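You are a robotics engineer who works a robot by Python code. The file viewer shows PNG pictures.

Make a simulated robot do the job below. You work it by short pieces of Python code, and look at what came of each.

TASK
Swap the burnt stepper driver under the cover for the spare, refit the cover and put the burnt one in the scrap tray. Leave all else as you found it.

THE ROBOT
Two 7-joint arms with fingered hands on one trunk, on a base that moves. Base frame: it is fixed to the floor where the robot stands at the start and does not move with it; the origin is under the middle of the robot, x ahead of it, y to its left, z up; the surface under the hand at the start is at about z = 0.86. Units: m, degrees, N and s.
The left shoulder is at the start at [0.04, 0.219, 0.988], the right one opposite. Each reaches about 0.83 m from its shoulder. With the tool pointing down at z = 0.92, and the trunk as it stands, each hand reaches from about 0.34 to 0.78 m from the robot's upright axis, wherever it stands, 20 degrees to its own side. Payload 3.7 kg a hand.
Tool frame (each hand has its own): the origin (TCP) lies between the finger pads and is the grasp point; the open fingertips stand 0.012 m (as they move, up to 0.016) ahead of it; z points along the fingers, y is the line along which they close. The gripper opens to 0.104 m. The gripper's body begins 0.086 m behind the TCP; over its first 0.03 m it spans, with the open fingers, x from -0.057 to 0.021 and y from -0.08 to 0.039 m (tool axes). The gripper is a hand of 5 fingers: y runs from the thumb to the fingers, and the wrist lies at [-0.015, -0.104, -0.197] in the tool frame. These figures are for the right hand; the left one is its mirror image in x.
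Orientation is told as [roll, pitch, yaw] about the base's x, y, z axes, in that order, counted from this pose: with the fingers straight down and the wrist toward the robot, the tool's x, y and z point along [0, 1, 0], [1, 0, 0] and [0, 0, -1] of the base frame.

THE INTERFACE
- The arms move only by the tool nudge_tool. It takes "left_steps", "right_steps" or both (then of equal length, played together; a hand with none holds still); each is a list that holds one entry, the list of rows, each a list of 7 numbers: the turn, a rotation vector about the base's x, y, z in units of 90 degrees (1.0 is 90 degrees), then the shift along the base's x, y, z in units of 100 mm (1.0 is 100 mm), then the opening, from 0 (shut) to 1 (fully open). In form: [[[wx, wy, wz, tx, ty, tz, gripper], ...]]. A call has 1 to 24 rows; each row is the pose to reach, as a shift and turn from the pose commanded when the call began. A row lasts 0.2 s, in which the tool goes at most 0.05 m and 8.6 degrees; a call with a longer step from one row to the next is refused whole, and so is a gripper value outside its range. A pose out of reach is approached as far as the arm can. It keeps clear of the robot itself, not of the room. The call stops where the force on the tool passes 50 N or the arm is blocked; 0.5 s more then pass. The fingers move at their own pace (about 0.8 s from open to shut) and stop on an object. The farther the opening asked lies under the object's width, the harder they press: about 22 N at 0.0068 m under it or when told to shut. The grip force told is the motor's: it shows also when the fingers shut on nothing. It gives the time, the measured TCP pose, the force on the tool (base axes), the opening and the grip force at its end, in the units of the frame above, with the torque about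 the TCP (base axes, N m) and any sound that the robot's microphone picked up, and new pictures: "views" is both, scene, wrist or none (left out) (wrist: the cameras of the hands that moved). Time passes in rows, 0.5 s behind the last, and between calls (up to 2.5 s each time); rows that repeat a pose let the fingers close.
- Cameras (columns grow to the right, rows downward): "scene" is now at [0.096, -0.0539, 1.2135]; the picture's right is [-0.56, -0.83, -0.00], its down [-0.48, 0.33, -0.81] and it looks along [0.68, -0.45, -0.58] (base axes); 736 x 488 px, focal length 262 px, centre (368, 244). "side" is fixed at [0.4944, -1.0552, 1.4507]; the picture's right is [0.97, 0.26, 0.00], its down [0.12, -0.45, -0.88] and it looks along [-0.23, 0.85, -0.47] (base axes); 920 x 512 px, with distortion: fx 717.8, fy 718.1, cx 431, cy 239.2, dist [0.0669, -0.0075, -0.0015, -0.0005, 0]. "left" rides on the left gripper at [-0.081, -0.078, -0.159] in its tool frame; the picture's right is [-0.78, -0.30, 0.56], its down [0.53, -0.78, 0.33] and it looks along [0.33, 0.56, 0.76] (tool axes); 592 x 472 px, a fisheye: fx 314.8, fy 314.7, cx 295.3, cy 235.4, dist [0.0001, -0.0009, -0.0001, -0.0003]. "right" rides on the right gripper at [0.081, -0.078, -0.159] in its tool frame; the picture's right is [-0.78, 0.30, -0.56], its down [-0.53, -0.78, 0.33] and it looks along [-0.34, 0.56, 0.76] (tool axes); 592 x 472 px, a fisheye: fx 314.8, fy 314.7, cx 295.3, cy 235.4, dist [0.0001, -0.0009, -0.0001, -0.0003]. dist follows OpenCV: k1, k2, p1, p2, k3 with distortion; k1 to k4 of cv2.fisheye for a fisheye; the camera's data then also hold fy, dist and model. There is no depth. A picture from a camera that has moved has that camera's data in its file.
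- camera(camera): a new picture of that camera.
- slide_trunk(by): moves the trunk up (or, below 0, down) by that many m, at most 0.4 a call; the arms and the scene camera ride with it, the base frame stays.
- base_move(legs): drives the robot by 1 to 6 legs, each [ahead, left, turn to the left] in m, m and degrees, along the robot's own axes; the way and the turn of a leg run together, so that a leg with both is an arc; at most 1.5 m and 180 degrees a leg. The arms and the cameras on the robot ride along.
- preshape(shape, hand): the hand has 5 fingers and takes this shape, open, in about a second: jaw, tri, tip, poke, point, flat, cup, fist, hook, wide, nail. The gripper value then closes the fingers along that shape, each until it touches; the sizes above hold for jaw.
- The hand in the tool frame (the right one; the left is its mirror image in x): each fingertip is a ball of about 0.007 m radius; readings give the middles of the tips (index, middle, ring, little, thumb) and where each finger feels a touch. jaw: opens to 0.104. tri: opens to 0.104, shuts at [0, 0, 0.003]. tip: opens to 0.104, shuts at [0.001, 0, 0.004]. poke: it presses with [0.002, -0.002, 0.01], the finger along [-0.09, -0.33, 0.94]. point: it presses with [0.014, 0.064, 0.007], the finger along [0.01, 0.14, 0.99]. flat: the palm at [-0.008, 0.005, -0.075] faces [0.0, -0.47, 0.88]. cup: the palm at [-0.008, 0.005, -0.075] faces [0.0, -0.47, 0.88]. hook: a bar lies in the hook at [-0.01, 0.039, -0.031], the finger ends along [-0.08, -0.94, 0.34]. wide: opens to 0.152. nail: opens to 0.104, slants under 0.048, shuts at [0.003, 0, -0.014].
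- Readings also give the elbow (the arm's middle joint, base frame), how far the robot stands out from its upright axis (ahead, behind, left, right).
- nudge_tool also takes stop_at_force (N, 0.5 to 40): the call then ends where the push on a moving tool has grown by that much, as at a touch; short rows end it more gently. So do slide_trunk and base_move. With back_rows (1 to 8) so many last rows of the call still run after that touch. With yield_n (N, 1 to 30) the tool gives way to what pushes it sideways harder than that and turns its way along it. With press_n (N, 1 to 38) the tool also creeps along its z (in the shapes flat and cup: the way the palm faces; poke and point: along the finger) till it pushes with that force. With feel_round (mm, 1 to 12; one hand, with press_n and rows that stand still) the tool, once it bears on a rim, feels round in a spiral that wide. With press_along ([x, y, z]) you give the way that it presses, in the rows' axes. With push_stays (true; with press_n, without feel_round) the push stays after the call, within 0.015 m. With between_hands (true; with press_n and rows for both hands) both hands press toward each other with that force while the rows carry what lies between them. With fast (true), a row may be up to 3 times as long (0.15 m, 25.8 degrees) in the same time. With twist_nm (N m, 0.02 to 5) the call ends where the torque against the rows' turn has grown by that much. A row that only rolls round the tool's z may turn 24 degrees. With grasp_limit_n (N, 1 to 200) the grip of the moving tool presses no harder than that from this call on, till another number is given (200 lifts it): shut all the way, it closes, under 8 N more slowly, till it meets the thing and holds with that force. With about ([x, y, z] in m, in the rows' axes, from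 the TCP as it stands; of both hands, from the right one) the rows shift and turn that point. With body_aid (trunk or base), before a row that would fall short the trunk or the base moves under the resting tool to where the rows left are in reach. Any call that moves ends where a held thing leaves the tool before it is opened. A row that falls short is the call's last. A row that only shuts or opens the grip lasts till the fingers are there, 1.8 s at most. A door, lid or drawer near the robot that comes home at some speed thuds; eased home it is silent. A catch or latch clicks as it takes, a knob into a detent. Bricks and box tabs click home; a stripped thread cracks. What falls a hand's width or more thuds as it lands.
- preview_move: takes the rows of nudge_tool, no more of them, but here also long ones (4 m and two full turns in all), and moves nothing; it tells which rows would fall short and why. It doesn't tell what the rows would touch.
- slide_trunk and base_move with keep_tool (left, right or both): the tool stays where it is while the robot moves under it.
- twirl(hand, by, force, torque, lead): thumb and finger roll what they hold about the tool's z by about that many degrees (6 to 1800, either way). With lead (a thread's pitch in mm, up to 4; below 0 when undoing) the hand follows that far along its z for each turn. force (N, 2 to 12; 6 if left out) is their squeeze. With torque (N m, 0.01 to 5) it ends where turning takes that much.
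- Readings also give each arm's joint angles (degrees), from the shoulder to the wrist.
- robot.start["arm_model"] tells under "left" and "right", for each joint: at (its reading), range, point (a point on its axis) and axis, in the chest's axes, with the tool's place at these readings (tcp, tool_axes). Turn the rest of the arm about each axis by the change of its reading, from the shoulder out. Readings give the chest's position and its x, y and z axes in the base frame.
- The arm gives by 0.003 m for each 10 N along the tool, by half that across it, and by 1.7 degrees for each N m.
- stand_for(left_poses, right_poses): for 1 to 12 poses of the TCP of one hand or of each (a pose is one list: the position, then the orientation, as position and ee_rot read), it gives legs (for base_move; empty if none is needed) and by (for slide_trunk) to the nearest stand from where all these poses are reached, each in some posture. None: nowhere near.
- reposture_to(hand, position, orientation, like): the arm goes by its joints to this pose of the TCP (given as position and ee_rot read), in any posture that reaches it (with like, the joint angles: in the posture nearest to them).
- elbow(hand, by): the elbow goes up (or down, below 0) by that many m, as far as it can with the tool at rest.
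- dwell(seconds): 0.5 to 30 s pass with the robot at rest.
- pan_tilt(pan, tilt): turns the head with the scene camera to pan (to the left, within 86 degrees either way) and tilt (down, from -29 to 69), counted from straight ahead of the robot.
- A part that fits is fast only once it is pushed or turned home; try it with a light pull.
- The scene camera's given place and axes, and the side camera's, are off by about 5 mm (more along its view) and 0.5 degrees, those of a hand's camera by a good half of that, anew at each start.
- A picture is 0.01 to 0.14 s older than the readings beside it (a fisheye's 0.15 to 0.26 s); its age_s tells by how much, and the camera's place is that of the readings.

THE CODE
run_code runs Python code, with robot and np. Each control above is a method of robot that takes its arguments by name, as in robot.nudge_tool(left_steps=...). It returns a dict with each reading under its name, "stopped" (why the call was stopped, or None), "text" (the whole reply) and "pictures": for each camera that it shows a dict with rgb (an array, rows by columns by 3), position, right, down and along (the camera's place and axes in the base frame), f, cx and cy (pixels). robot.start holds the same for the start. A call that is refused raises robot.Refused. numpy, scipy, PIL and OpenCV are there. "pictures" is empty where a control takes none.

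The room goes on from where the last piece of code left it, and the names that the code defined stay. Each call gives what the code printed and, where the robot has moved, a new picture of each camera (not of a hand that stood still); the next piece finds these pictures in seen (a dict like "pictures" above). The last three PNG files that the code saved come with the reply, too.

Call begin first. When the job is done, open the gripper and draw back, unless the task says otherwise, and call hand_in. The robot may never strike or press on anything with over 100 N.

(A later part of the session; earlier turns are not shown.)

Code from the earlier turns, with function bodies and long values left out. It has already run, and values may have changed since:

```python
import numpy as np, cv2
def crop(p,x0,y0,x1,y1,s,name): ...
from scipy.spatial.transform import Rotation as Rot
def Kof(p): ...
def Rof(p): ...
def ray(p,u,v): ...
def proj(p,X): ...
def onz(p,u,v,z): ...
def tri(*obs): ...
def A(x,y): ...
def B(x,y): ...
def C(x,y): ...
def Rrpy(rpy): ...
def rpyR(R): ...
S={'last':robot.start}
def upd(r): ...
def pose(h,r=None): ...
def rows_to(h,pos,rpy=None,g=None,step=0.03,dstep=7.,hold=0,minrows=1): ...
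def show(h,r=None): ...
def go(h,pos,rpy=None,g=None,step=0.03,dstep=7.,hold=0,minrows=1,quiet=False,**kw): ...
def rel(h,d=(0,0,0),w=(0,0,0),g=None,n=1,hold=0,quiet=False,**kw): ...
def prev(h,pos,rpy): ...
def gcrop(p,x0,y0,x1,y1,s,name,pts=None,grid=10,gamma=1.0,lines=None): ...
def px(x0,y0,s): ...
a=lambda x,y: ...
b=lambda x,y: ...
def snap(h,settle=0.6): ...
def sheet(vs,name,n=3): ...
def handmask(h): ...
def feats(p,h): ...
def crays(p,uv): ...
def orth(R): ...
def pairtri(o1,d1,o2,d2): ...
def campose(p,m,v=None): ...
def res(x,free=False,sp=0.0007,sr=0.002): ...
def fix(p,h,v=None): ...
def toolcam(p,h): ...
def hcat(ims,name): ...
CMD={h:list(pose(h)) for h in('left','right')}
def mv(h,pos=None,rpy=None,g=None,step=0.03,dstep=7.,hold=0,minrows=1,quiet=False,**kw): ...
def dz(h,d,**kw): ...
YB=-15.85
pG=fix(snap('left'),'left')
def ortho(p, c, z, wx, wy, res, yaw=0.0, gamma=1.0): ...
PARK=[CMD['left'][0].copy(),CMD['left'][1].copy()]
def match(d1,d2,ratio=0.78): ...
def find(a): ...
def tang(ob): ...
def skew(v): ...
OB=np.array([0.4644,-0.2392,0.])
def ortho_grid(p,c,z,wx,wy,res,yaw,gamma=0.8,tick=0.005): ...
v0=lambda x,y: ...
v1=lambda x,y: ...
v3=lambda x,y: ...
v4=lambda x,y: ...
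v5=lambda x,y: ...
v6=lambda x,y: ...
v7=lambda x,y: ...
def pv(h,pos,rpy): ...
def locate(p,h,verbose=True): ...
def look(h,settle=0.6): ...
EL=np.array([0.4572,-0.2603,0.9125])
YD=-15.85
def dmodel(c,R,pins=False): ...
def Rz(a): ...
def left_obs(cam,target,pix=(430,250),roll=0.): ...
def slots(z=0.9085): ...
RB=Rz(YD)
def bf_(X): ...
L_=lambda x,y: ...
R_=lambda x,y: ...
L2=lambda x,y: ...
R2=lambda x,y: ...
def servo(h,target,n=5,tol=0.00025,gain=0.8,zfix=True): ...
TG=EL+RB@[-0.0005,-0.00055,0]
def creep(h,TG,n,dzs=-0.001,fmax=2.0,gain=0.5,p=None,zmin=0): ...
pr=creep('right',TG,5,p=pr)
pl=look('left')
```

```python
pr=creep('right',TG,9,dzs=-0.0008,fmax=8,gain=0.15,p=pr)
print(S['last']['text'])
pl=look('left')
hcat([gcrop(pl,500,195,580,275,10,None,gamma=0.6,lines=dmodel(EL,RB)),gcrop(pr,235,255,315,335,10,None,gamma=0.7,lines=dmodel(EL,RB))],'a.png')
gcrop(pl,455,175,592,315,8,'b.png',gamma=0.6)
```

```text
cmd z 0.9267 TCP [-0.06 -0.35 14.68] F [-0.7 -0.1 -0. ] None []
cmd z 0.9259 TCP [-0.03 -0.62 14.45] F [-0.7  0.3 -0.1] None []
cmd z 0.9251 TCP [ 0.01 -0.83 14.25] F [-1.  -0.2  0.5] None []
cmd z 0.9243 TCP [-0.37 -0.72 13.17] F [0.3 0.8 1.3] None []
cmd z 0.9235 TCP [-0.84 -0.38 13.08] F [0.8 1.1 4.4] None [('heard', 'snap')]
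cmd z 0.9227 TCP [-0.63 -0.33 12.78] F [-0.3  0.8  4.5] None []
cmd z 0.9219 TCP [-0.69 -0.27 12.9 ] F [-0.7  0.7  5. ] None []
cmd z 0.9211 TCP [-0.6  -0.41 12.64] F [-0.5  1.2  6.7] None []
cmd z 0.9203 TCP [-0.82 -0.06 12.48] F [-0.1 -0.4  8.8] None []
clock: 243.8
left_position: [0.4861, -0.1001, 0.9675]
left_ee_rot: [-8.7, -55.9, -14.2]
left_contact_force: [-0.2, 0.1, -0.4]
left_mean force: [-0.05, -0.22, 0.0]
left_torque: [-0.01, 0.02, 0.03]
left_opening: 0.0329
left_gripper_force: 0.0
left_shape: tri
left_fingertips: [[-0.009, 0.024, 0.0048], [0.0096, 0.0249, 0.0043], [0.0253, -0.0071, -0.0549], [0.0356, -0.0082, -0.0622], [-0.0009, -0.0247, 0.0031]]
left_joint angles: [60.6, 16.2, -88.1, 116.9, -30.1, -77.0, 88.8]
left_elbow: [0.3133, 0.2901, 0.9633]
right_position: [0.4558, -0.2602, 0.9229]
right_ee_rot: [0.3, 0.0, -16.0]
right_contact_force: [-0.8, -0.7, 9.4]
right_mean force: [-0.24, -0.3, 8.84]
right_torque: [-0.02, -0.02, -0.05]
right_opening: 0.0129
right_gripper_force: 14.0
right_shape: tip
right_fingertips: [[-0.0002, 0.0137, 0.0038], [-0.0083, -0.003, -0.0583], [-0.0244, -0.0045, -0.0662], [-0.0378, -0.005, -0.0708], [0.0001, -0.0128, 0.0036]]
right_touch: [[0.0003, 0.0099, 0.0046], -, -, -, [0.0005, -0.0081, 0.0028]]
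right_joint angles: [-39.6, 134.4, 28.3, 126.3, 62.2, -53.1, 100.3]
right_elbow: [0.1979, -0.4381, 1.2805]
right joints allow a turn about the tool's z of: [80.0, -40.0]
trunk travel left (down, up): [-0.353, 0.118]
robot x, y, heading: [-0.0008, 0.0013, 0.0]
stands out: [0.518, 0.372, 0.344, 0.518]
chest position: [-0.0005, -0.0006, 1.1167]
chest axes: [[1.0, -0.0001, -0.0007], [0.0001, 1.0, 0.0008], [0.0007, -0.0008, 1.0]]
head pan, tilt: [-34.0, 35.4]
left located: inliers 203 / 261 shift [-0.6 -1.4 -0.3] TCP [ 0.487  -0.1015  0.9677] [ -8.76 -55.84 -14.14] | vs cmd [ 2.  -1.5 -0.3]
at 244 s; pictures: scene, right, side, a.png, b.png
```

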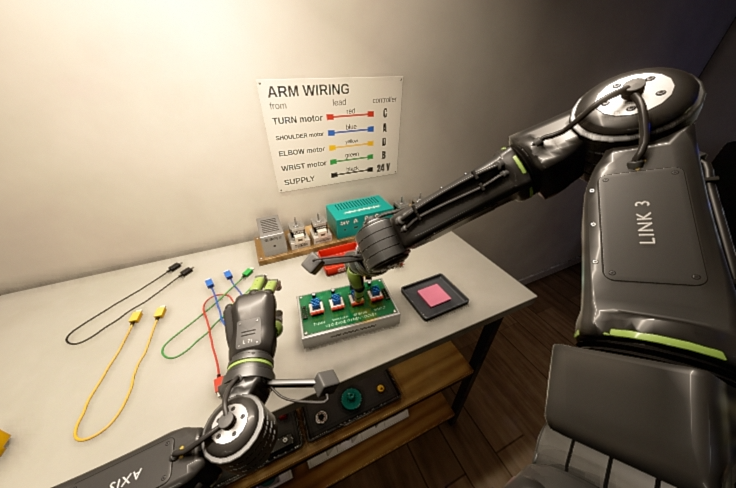

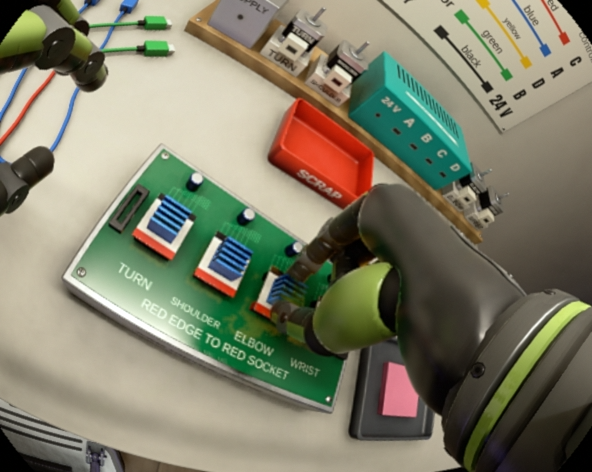

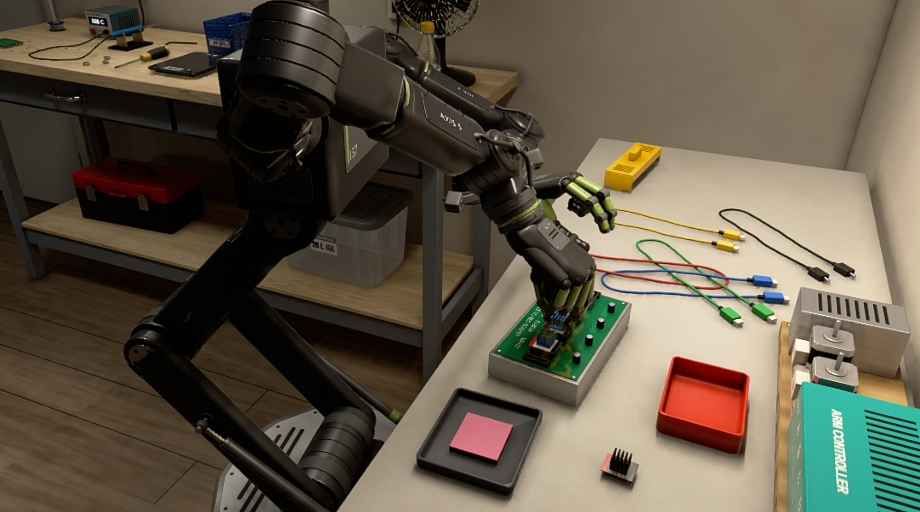

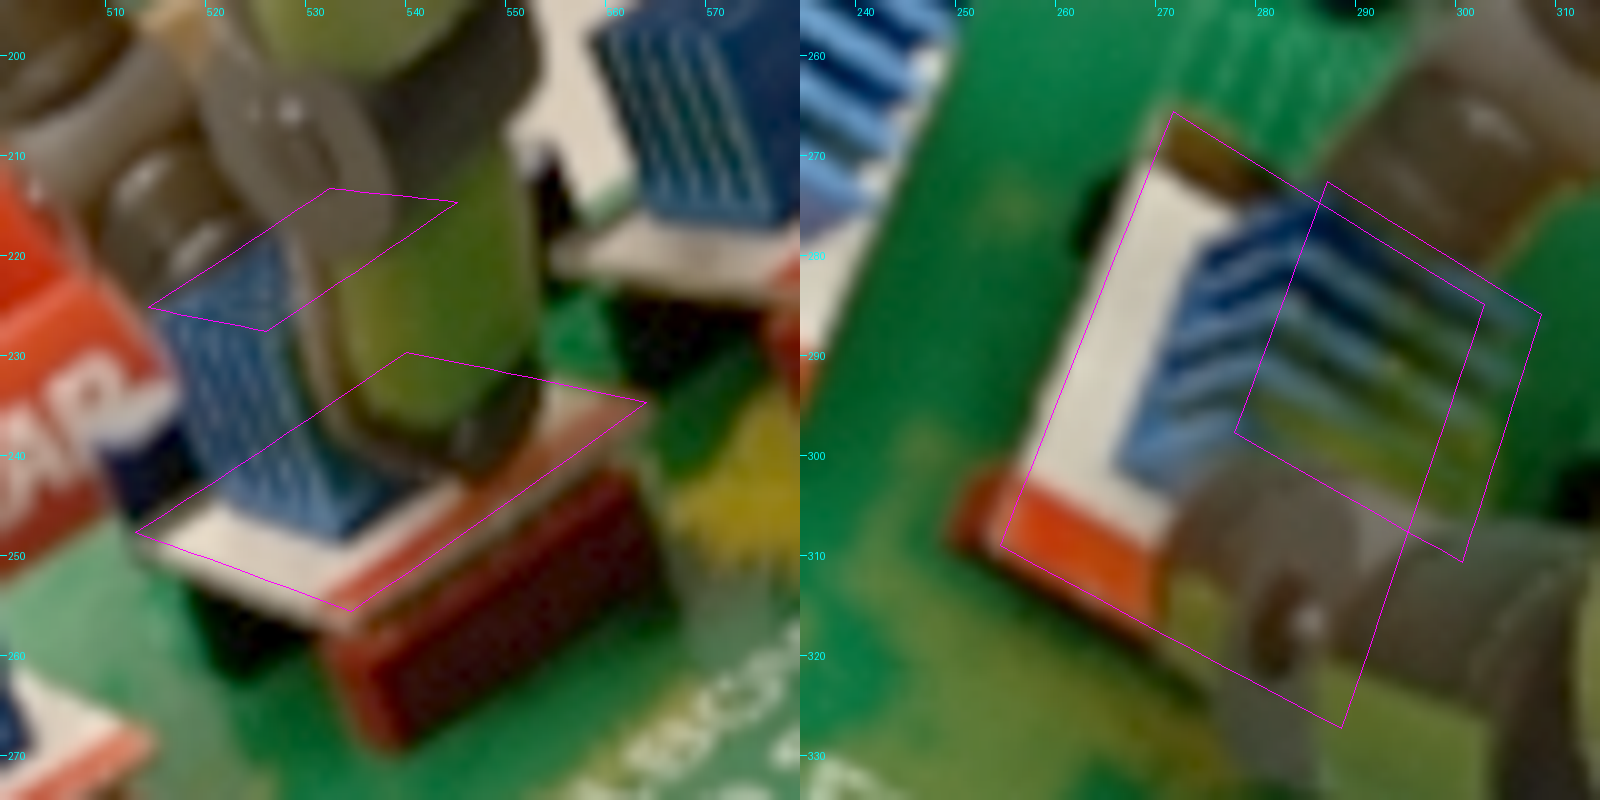

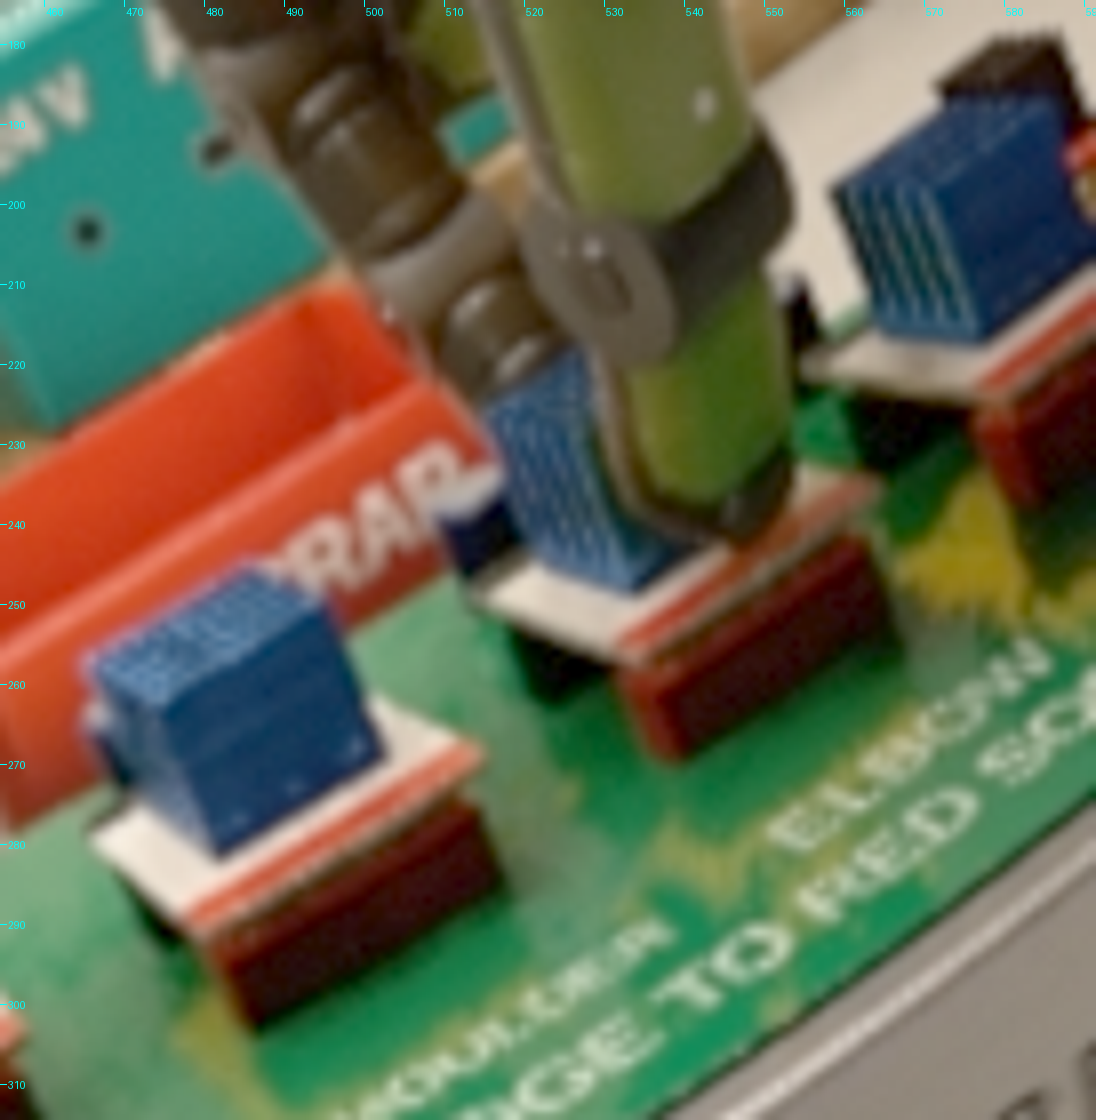

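```python
def step_z(h,d,hold=4):
    r=mv(h,CMD[h][0]+[0,0,d],hold=hold,quiet=True); f=np.array(r[h+'_mean force']); p=locate(snap(h,0),h,False)
    print('cmd z %.4f'%CMD[h][0][2],'TCP',bf_(p['pv']),'F',(RB.T@f).round(1),r['stopped'],r.get('heard'))
    return f,p
for k in range(14):
    f,p=step_z('right',0.0012 if k<3 else 0.0005)
    if f[2]<-1.3 or bf_(p['pv'])[2]>15.0: break
pl1=look('left',0)
for k in range(10):
    f,p=step_z('right',-0.001)
    if f[2]>6: break
for k in range(10):
    f,p=step_z('right',0.0008)
    if f[2]<1.8: break
mv('right',g=0.2,hold=3); mv('right',g=0.33,hold=2)
dz('right',0.05,step=0.01,hold=1)
pl=look('left'); pr=look('right')
hcat([gcrop(pl1,500,195,580,275,8,None,gamma=0.6,lines=dmodel(EL,RB)),gcrop(pl,500,195,580,275,8,None,gamma=0.6,lines=dmodel(EL,RB))],'a.png')
gcrop(pl,400,175,592,345,6,'b.png',gamma=0.6)
ortho_grid(pr,OB,0.9125,0.08,0.2,0.00013,YD,tick=0.01).save('c.png')
```

```text
cmd z 0.9215 TCP [-0.84 -0.31 12.49] F [1.2 0.4 7.2] None None
cmd z 0.9227 TCP [-0.69 -0.22 12.81] F [-0.3  0.5  5.2] None None
cmd z 0.9239 TCP [-0.58 -0.23 12.7 ] F [-0.6  0.5  3.3] None None
cmd z 0.9244 TCP [-0.56 -0.34 13.19] F [-0.7  1.   1.5] None None
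cmd z 0.9249 TCP [-0.83 -0.3  13.2 ] F [1.1 0.6 0.8] None None
cmd z 0.9254 TCP [-1.18 -0.47 13.67] F [ 2.9  1.8 -0.9] None None
cmd z 0.9259 TCP [-1.23 -0.53 13.75] F [ 3.7  2.2 -1.2] None None
cmd z 0.9264 TCP [-1.   -0.52 13.75] F [ 1.3  1.9 -1.7] None None
left located: inliers 210 / 282 shift [-0.3 -1.3 -0.2] TCP [ 0.4877 -0.1017  0.9675] [ -8.75 -55.81 -14.17] | vs cmd [ 2.7 -1.7 -0.5]
cmd z 0.9254 TCP [-0.8  -0.49 13.47] F [-0.4  1.5  0.2] None None
cmd z 0.9244 TCP [-0.7  -0.54 13.24] F [-0.9  1.6  0.1] None None
cmd z 0.9234 TCP [-0.48 -0.57 12.8 ] F [1.7 2.2 1.4] None None
cmd z 0.9224 TCP [-0.33 -0.48 12.7 ] F [0.4 3.1 3.4] None None
cmd z 0.9214 TCP [-0.27 -0.5  12.7 ] F [0.6 2.8 3.4] None None
cmd z 0.9204 TCP [-0.39 -0.45 12.51] F [1.  2.3 5.6] None None
cmd z 0.9194 TCP [ 0.11 -0.19 11.96] F [-1.   0.4  8.3] None None
cmd z 0.9202 TCP [ 0.14 -0.18 11.89] F [-1.   0.5  7.9] None None
cmd z 0.9210 TCP [-0.05 -0.3  12.16] F [0.3 1.4 7. ] None None
cmd z 0.9218 TCP [-0.17 -0.41 12.34] F [0.6 1.4 4.6] None None
cmd z 0.9226 TCP [-0.23 -0.51 12.54] F [1.6 2.4 2.3] None None
cmd z 0.9234 TCP [-0.29 -0.45 12.63] F [2.  2.5 2.2] None None
cmd z 0.9242 TCP [-0.13 -0.66 12.71] F [0.9 3.7 0.1] None None
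right pos [0.456, -0.2624, 0.9246] rot [0.2, 0.2, -16.2] F [0.5, -0.3, -0.6] T [0.01, -0.03, 0.01] open 0.0191 gf 0.0 stop None
   err mm [ 0.1 -1.8  0.4] meanF [0.56, 0.92, 0.35] []
right pos [0.456, -0.2622, 0.9247] rot [0.2, 0.2, -16.2] F [0.3, 0.8, 0.1] T [0.03, -0.02, 0.0] open 0.0353 gf 0.1 stop None
   err mm [ 0.1 -1.6  0.5] meanF [-0.01, -0.05, 0.0] []
right pos [0.4553, -0.2613, 0.9742] rot [0.1, 0.3, -16.0] F [-0.2, 0.3, 0.7] T [-0.03, 0.01, 0.01] open 0.0353 gf 0.1 stop None
   err mm [-0.6 -0.7  0. ] meanF None []
left located: inliers 197 / 247 shift [ 0.3 -1.1 -0.4] TCP [ 0.4881 -0.1015  0.9673] [ -8.78 -55.82 -14.17] | vs cmd [ 3.1 -1.5 -0.7]
right located: inliers 231 / 280 shift [-0.6  0.4  0. ] TCP [ 0.4559 -0.2616  0.9744] [  0.19   0.22 -16.06] | vs cmd [ 0.  -1.1  0.3]
at 273 s; pictures: scene, right, side, a.png, b.png, c.png
```

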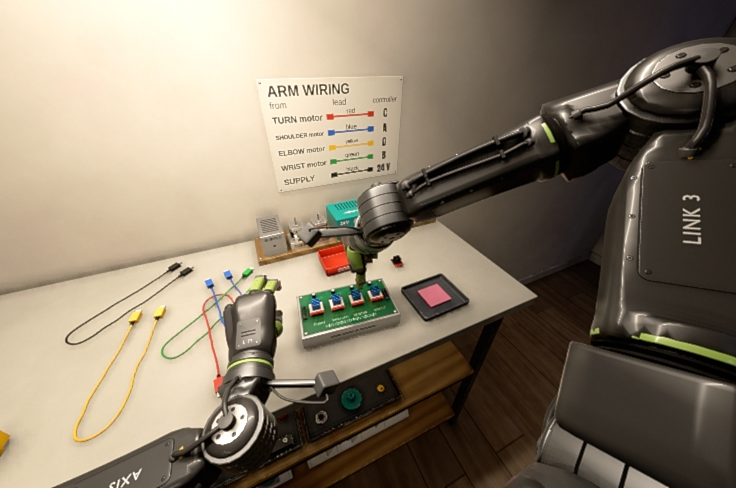

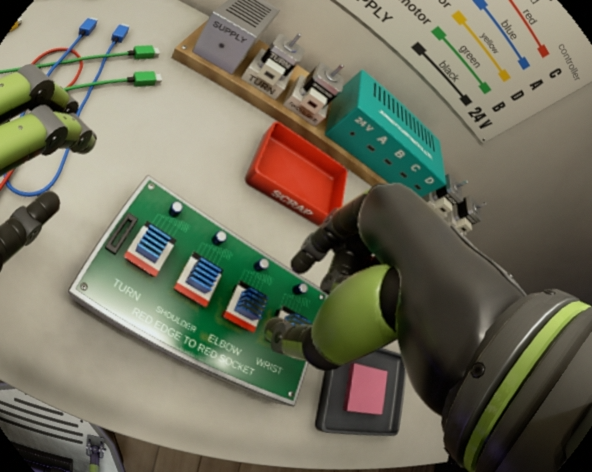

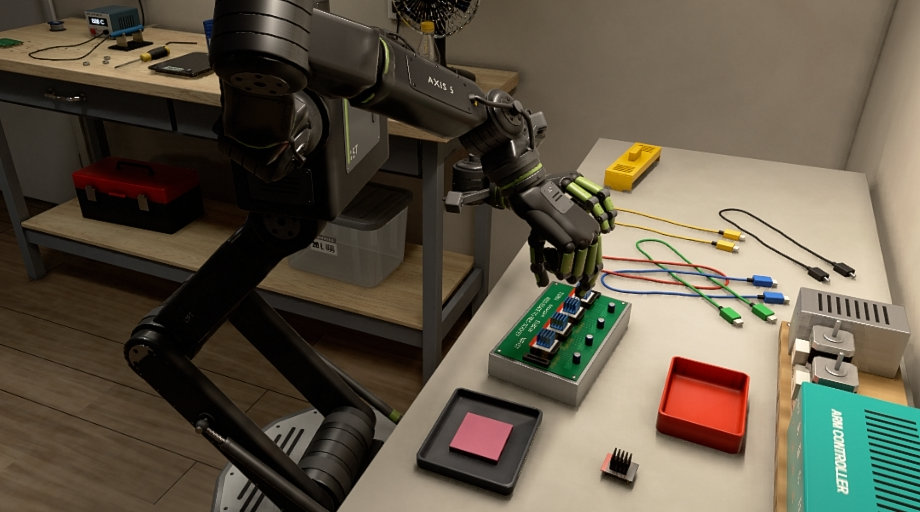

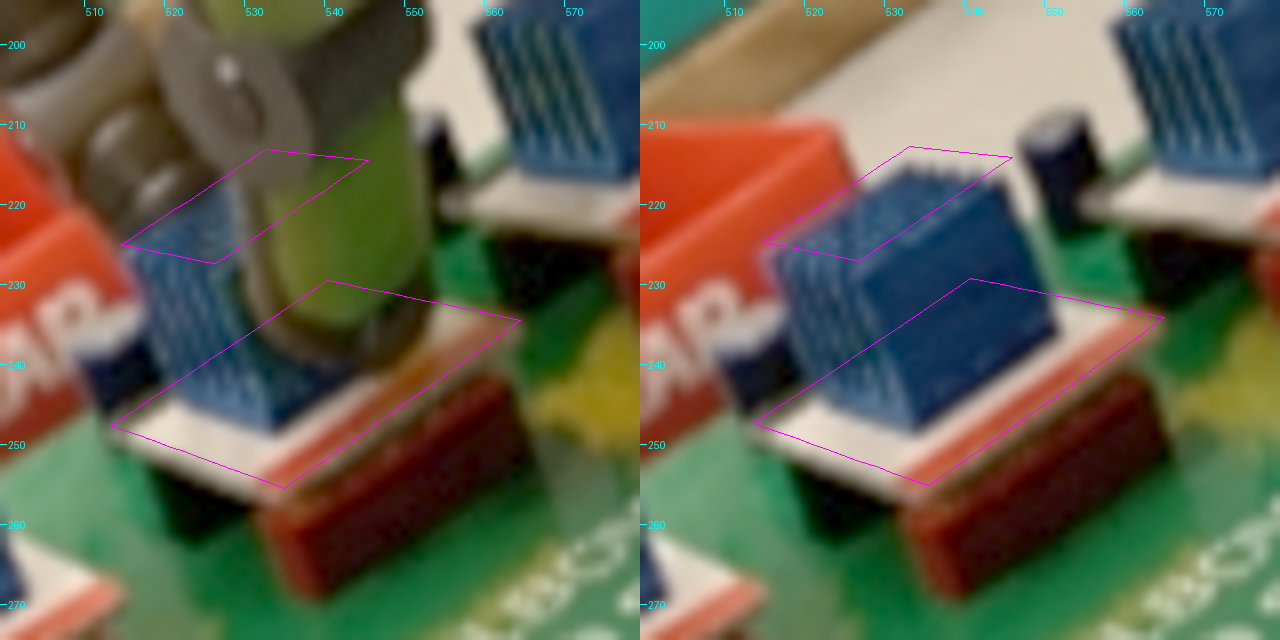

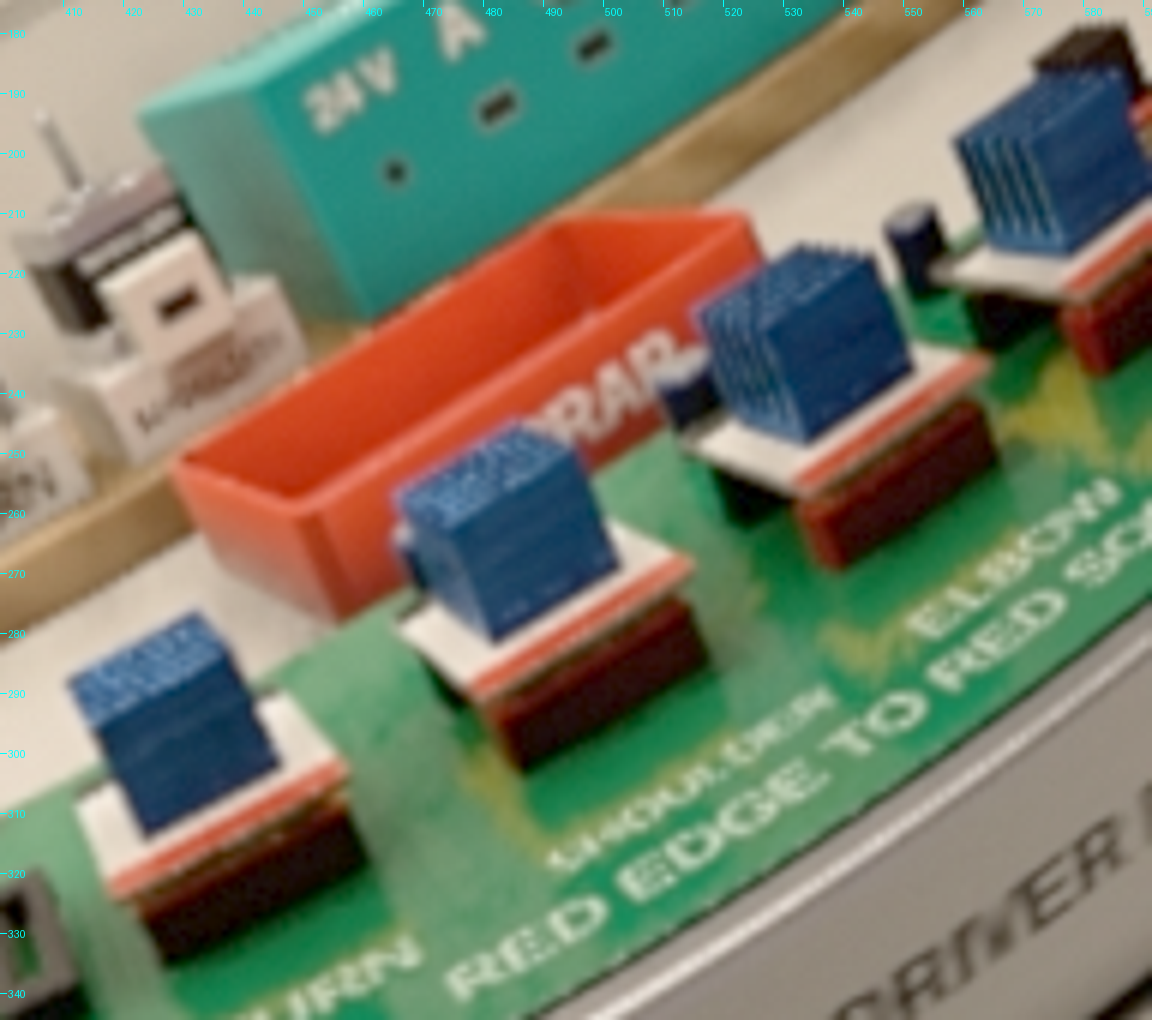

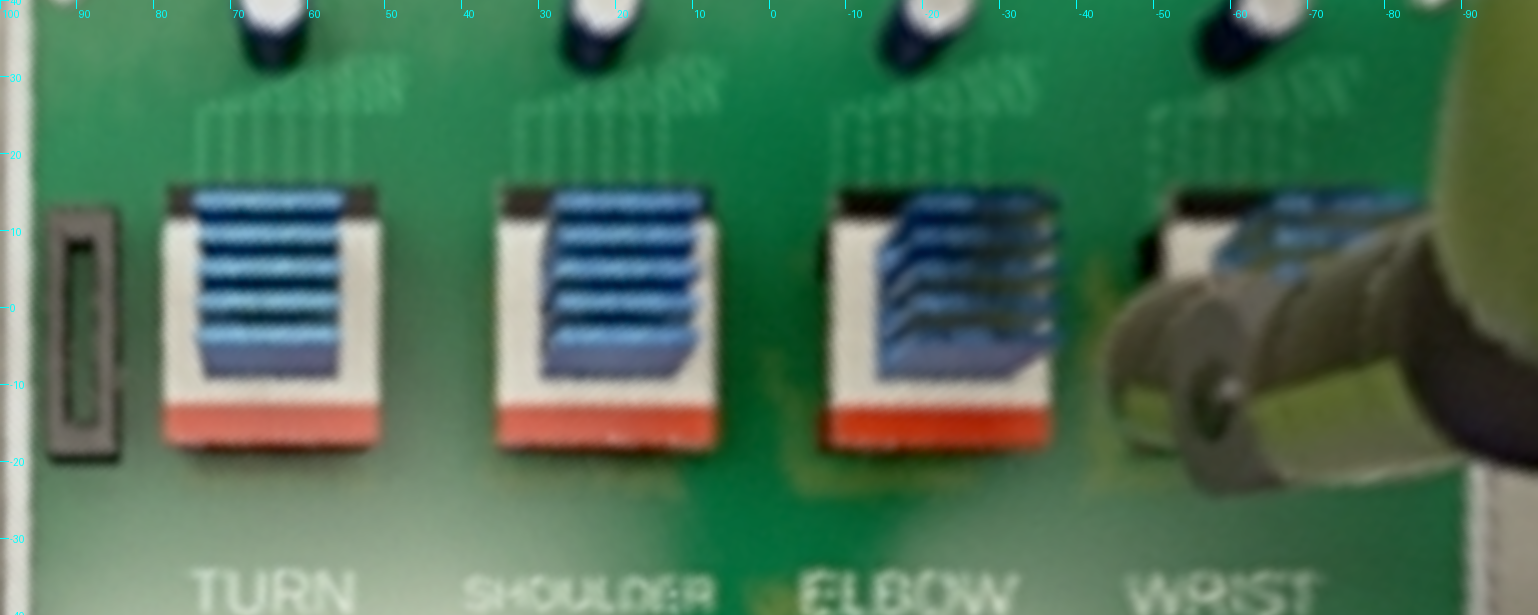

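```python
mv('left',[0.465,0.0,0.99],step=0.02)
mv('left',[0.47,0.08,1.03],step=0.02)
mv('right',[0.46,-0.36,1.0],step=0.02)
mv('right',[0.42,-0.54,1.0],[0,0,10])
r=mv('left',[0.52,0.30,1.03],[0,0,YB],step=0.02,dstep=5); print(r['left_joint angles'],r['left_elbow'])
r=mv('left',PARK[0]+[0,0,0.04],PARK[1],step=0.02,hold=2); print(r['left_joint angles'],r['left_elbow'],r['left_fingertips'])
pC=snap('left')
# the cover as it sat in the hand at first
pGl=locate(pG['raw'],'left')
hcat([gcrop(pC,210,170,480,400,3,None,gamma=0.7,grid=20),gcrop(pG,200,170,470,400,3,None,gamma=0.7,grid=20)],'a.png')
```

```text
left pos [0.4652, -0.0007, 0.9882] rot [-8.7, -55.9, -14.2] F [-0.3, 0.4, 0.2] T [0.02, 0.01, -0.03] open 0.0329 gf 0.0 stop None
   err mm [ 0.2 -0.7 -1.8] meanF None []
left pos [0.4701, 0.0822, 1.0304] rot [-9.0, -56.0, -14.1] F [-0.4, 0.0, 0.3] T [-0.01, 0.01, 0.02] open 0.0329 gf 0.0 stop None
   err mm [0.1 2.2 0.4] meanF None []
right pos [0.4603, -0.3601, 0.9992] rot [0.3, 0.4, -16.0] F [-0.6, 0.8, 0.4] T [0.02, 0.01, -0.02] open 0.0353 gf 0.0 stop None
   err mm [ 0.3 -0.1 -0.8] meanF None []
right pos [0.4176, -0.5409, 0.9997] rot [0.4, 0.1, 9.8] F [0.3, 0.5, -0.5] T [0.0, -0.01, 0.0] open 0.0354 gf 0.1 stop None
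   err mm [-2.4 -0.9 -0.3] meanF None []
left pos [0.5199, 0.3005, 1.0297] rot [-0.3, 0.0, -15.7] F [0.5, 0.0, 0.8] T [-0.01, 0.02, 0.0] open 0.0329 gf 0.0 stop None
   err mm [-0.1  0.5 -0.3] meanF None []
[98.6, 65.6, -81.0, 101.7, 83.7, -70.9, 22.2] [0.1855, 0.5011, 1.1497]
left pos [0.5405, 0.4124, 0.9521] rot [-0.3, -0.1, -16.2] F [0.4, 0.0, -0.2] T [0.02, 0.0, 0.02] open 0.0329 gf 0.1 stop None
   err mm [0.5 2.4 1.1] meanF [0.02, 0.03, 0.28] []
[87.3, 72.0, -81.3, 87.5, 89.6, -58.9, -1.0] [0.1562, 0.5156, 1.1165] [[-0.009, 0.024, 0.0048], [0.0096, 0.0249, 0.0043], [0.0253, -0.0071, -0.0549], [0.0356, -0.0082, -0.0622], [-0.0009, -0.0247, 0.0031]]
left located: inliers 178 / 245 shift [-0.6  0.8  1.2] TCP [ 0.4638 -0.2378  0.9513] [  0.17   0.02 -16.  ] | vs cmd [ -76.2 -647.8    0.3]
at 285 s; pictures: scene, right, left, side, a.png
```

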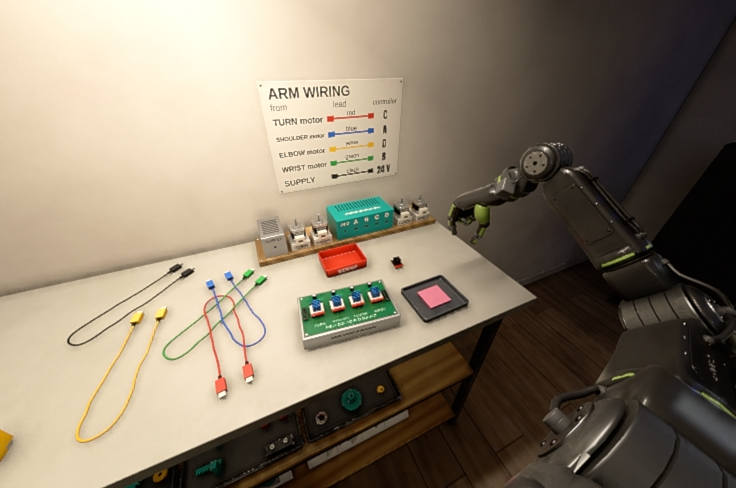

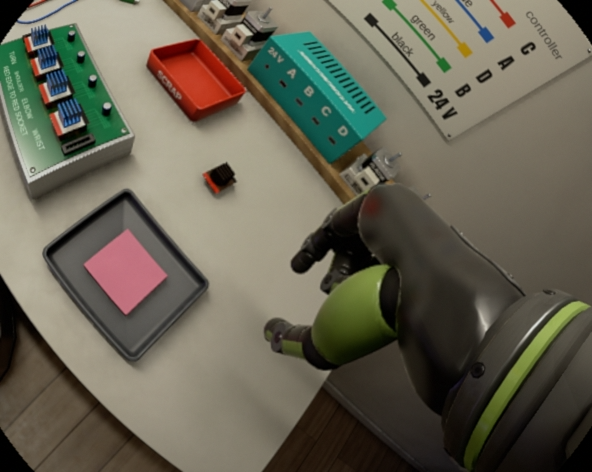

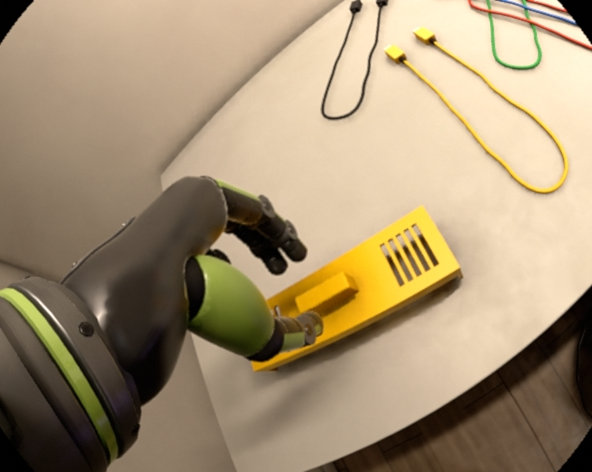

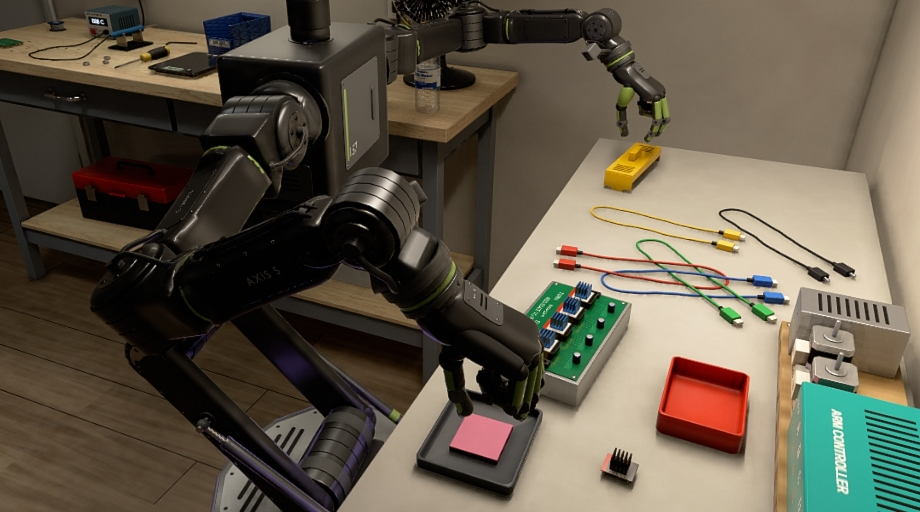

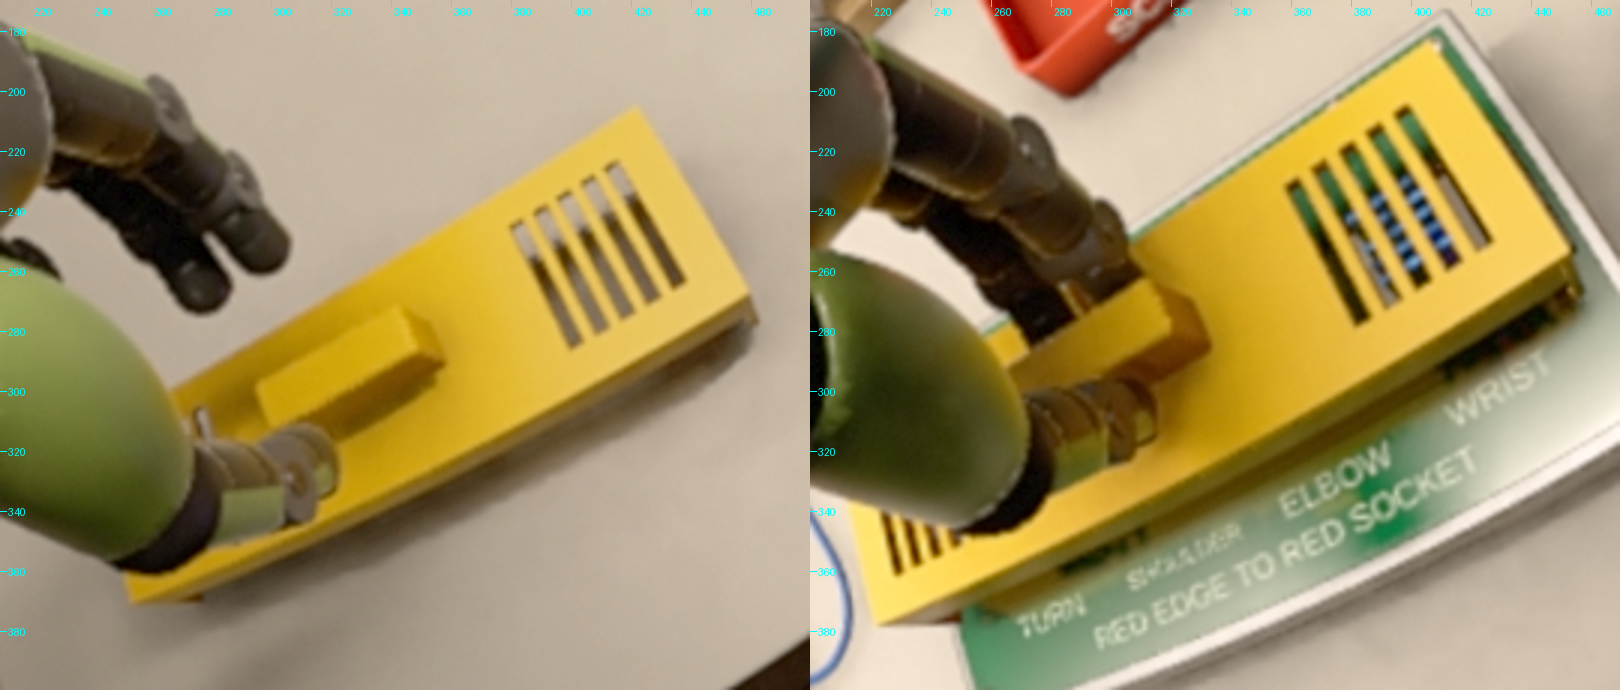

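```python
tc=toolcam(pC,'left'); tg=toolcam(pG['raw'],'left')
c1=lambda x,y:px(210,170,3)(tc,x,y); g1=lambda x,y:px(200,170,3)(tg,x-810,y)
zc=pC['tcp'][2]-0.8985
cur={'NL':onz(*c1(132,603),zc),'NR':onz(*c1(751,295),zc),'FR':onz(*c1(637,105),zc)}
zg=0.9513-0.9345
ref={'NL':onz(*g1(876,625),zg),'NR':onz(*g1(1572,252),zg),'FR':onz(*g1(1430,38),zg)}
for d in (cur,ref):
    print(d,'centre',(d['NL']+d['FR'])/2,'len',np.linalg.norm(d['NL']-d['NR']),np.linalg.norm(d['FR']-d['NR']),'ang',np.degrees(np.arctan2(*(d['NL']-d['NR'])[[1,0]])))
print(pC['tcp'],CMD['left'][0])
```

```text
{'NL': array([ 0.0906, -0.0203,  0.0535]), 'NR': array([-0.0951, -0.0261,  0.0535]), 'FR': array([-0.0967,  0.03  ,  0.0535])} centre [-0.0031  0.0049  0.0535] len 0.18575446353797329 0.05616946711974566 ang 1.7939139600895333
{'NL': array([ 0.094 , -0.026 ,  0.0168]), 'NR': array([-0.0946, -0.0266,  0.0168]), 'FR': array([-0.0947,  0.0306,  0.0168])} centre [-0.0004  0.0023  0.0168] len 0.18851276622552038 0.057184536156733044 ang 0.18442051159749634
[0.5405 0.4122 0.952 ] [0.54  0.41  0.951]
at 285 s; pictures: none, as the robot has not moved
```

```python
Rl=Rrpy([0,0,YB-1.6])
t=CMD['left'][0]+CMD['left'][1]@[-0.0012,0.0045,0]
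mv('left',t,Rl,g=0.36,hold=1)
r=mv('left',[t[0],t[1],0.9145],step=0.006,hold=2)
pC=snap('left')
def covlines(c,ang=0):
    R=Rot.from_euler('z',ang,degrees=True).as_matrix(); a,b=0.0942,0.0286
    q=[c+R@x for x in np.array([(-a,-b,0),(a,-b,0),(a,b,0),(-a,b,0)])]
    hq=[c+R@x for x in np.array([(-.0215,-.006,-.018),(.0215,-.006,-.018),(.0215,.006,-.018),(-.0215,.006,-.018)])]
    return [(q[i],q[(i+1)%4]) for i in range(4)]+[(hq[i],hq[(i+1)%4]) for i in range(4)]
REFC=np.array([-0.0004,0.002,0.0168])
hcat([gcrop(toolcam(pC,'left'),200,170,470,400,3.3,None,gamma=0.7,grid=20,lines=covlines(REFC,0.2)),gcrop(tg,200,170,470,400,3.3,None,gamma=0.7,grid=20,lines=covlines(REFC,0.2))],'a.png')
```

```text
left pos [0.5455, 0.4092, 0.9526] rot [0.0, -0.1, -17.5] F [-0.8, 0.3, -0.6] T [-0.05, -0.02, -0.02] open 0.0366 gf 0.0 stop None
   err mm [1.5 1.6 1.6] meanF None []
left pos [0.5443, 0.4096, 0.9148] rot [-0.1, -0.1, -17.5] F [-0.4, 1.0, 0.0] T [0.0, 0.03, -0.02] open 0.0366 gf 0.2 stop None
   err mm [0.3 2.  0.3] meanF [0.2, -0.26, 0.27] []
at 288 s; pictures: scene, left, side, a.png
```

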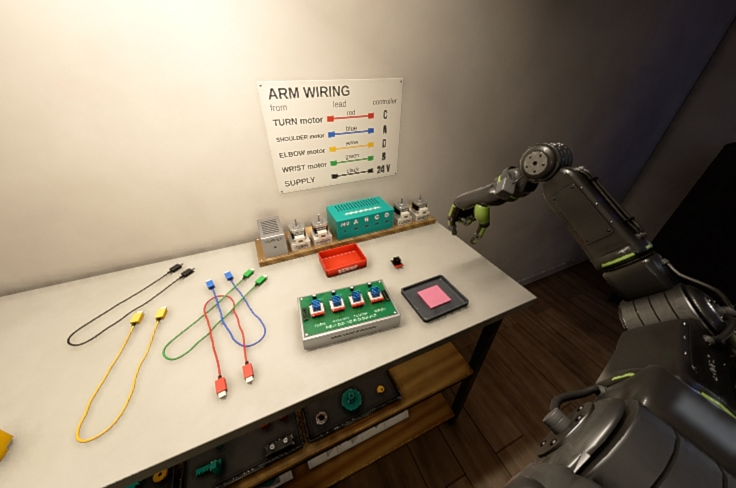

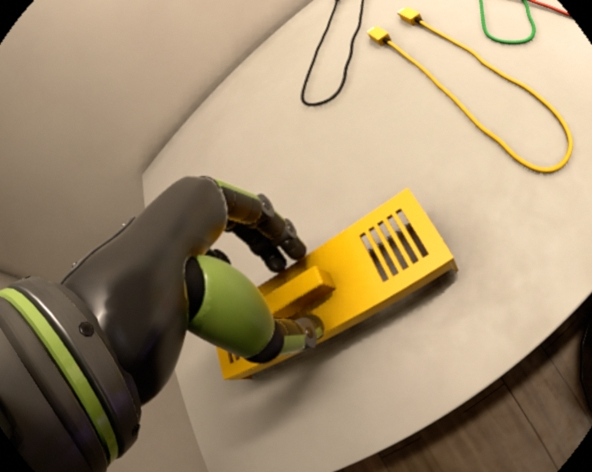

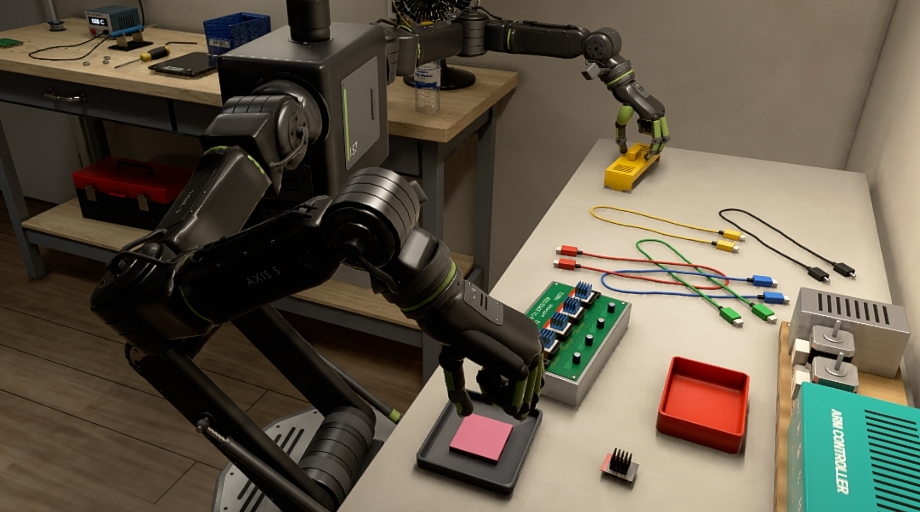

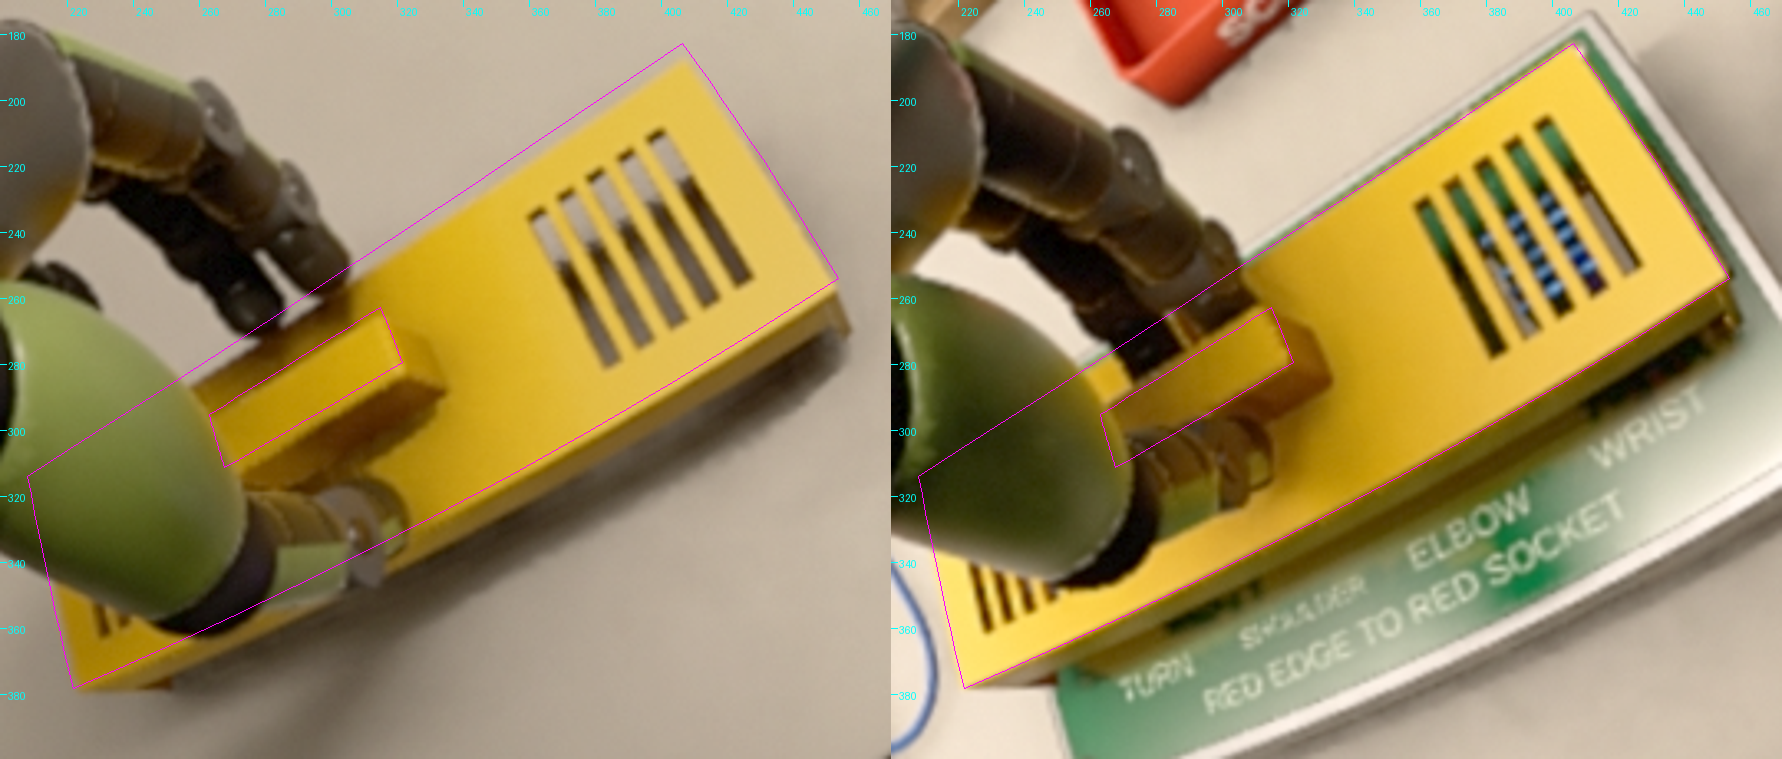

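```python
r=dz('left',-0.0013,hold=2)
r=mv('left',g=0.18,hold=2)
r=mv('left',g=0.0,hold=5,grasp_limit_n=200); print(r['left_fingertips'])
p1=snap('left')
r=dz('left',0.008,step=0.003,hold=2)
r=dz('left',0.05,step=0.012,hold=2)
p2=snap('left')
hcat([gcrop(toolcam(q,'left'),200,170,470,400,3.3,None,gamma=0.7,grid=20,lines=covlines(REFC,0.2)) for q in (p1,p2)],'a.png')
```

```text
left pos [0.5448, 0.4088, 0.9139] rot [0.0, -0.2, -17.5] F [0.3, 0.3, -0.4] T [0.0, -0.03, 0.0] open 0.0366 gf 0.1 stop None
   err mm [0.8 1.2 0.7] meanF [0.23, -0.08, 0.08] []
left pos [0.5447, 0.4086, 0.9142] rot [0.0, -0.2, -17.5] F [-1.1, -0.5, -0.4] T [-0.01, 0.01, 0.01] open 0.0158 gf 2.2 stop None
   err mm [0.7 1.  1. ] meanF [-0.13, 0.01, 0.35] [('left_touch', [[-0.0082, 0.007, 0.0029], None, None, None, [-0.0005, -0.0059, 0.0027]])]
left pos [0.5448, 0.4085, 0.9142] rot [-0.1, -0.2, -17.5] F [0.5, 0.0, 0.3] T [-0.02, -0.02, 0.01] open 0.0113 gf 22.3 stop None
   err mm [0.8 0.9 1. ] meanF [0.05, -0.04, -0.08] [('left_touch', [[-0.0073, 0.0077, 0.0031], [0.0102, 0.007, 0.0033], None, None, [-0.0005, -0.0058, 0.0022]])]
[[-0.0079, 0.0114, 0.0046], [0.01, 0.0128, 0.0035], [0.0248, -0.0045, -0.0651], [0.0371, -0.0056, -0.0698], [0.0001, -0.0107, 0.0021]]
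left pos [0.5459, 0.4089, 0.9209] rot [0.0, -0.2, -17.5] F [0.4, 0.3, -0.5] T [0.03, 0.02, -0.03] open 0.0105 gf 22.1 stop None
   err mm [ 1.9  1.3 -0.3] meanF [0.03, -0.02, -0.6] [('left_touch', [[-0.0082, 0.0082, 0.0034], [0.0098, 0.0084, 0.0034], None, None, [0.0001, -0.0055, 0.0019]])]
left pos [0.5466, 0.4092, 0.9689] rot [0.0, -0.1, -17.5] F [-0.4, 0.4, -1.3] T [0.01, 0.02, 0.05] open 0.0098 gf 21.9 stop None
   err mm [ 2.6  1.6 -2.3] meanF [-0.22, 0.07, -0.29] [('left_touch', [[-0.0071, 0.0068, 0.0029], [0.0078, 0.0088, 0.0042], None, None, [0.0003, -0.0055, 0.0021]])]
at 296 s; pictures: scene, left, side, a.png
```

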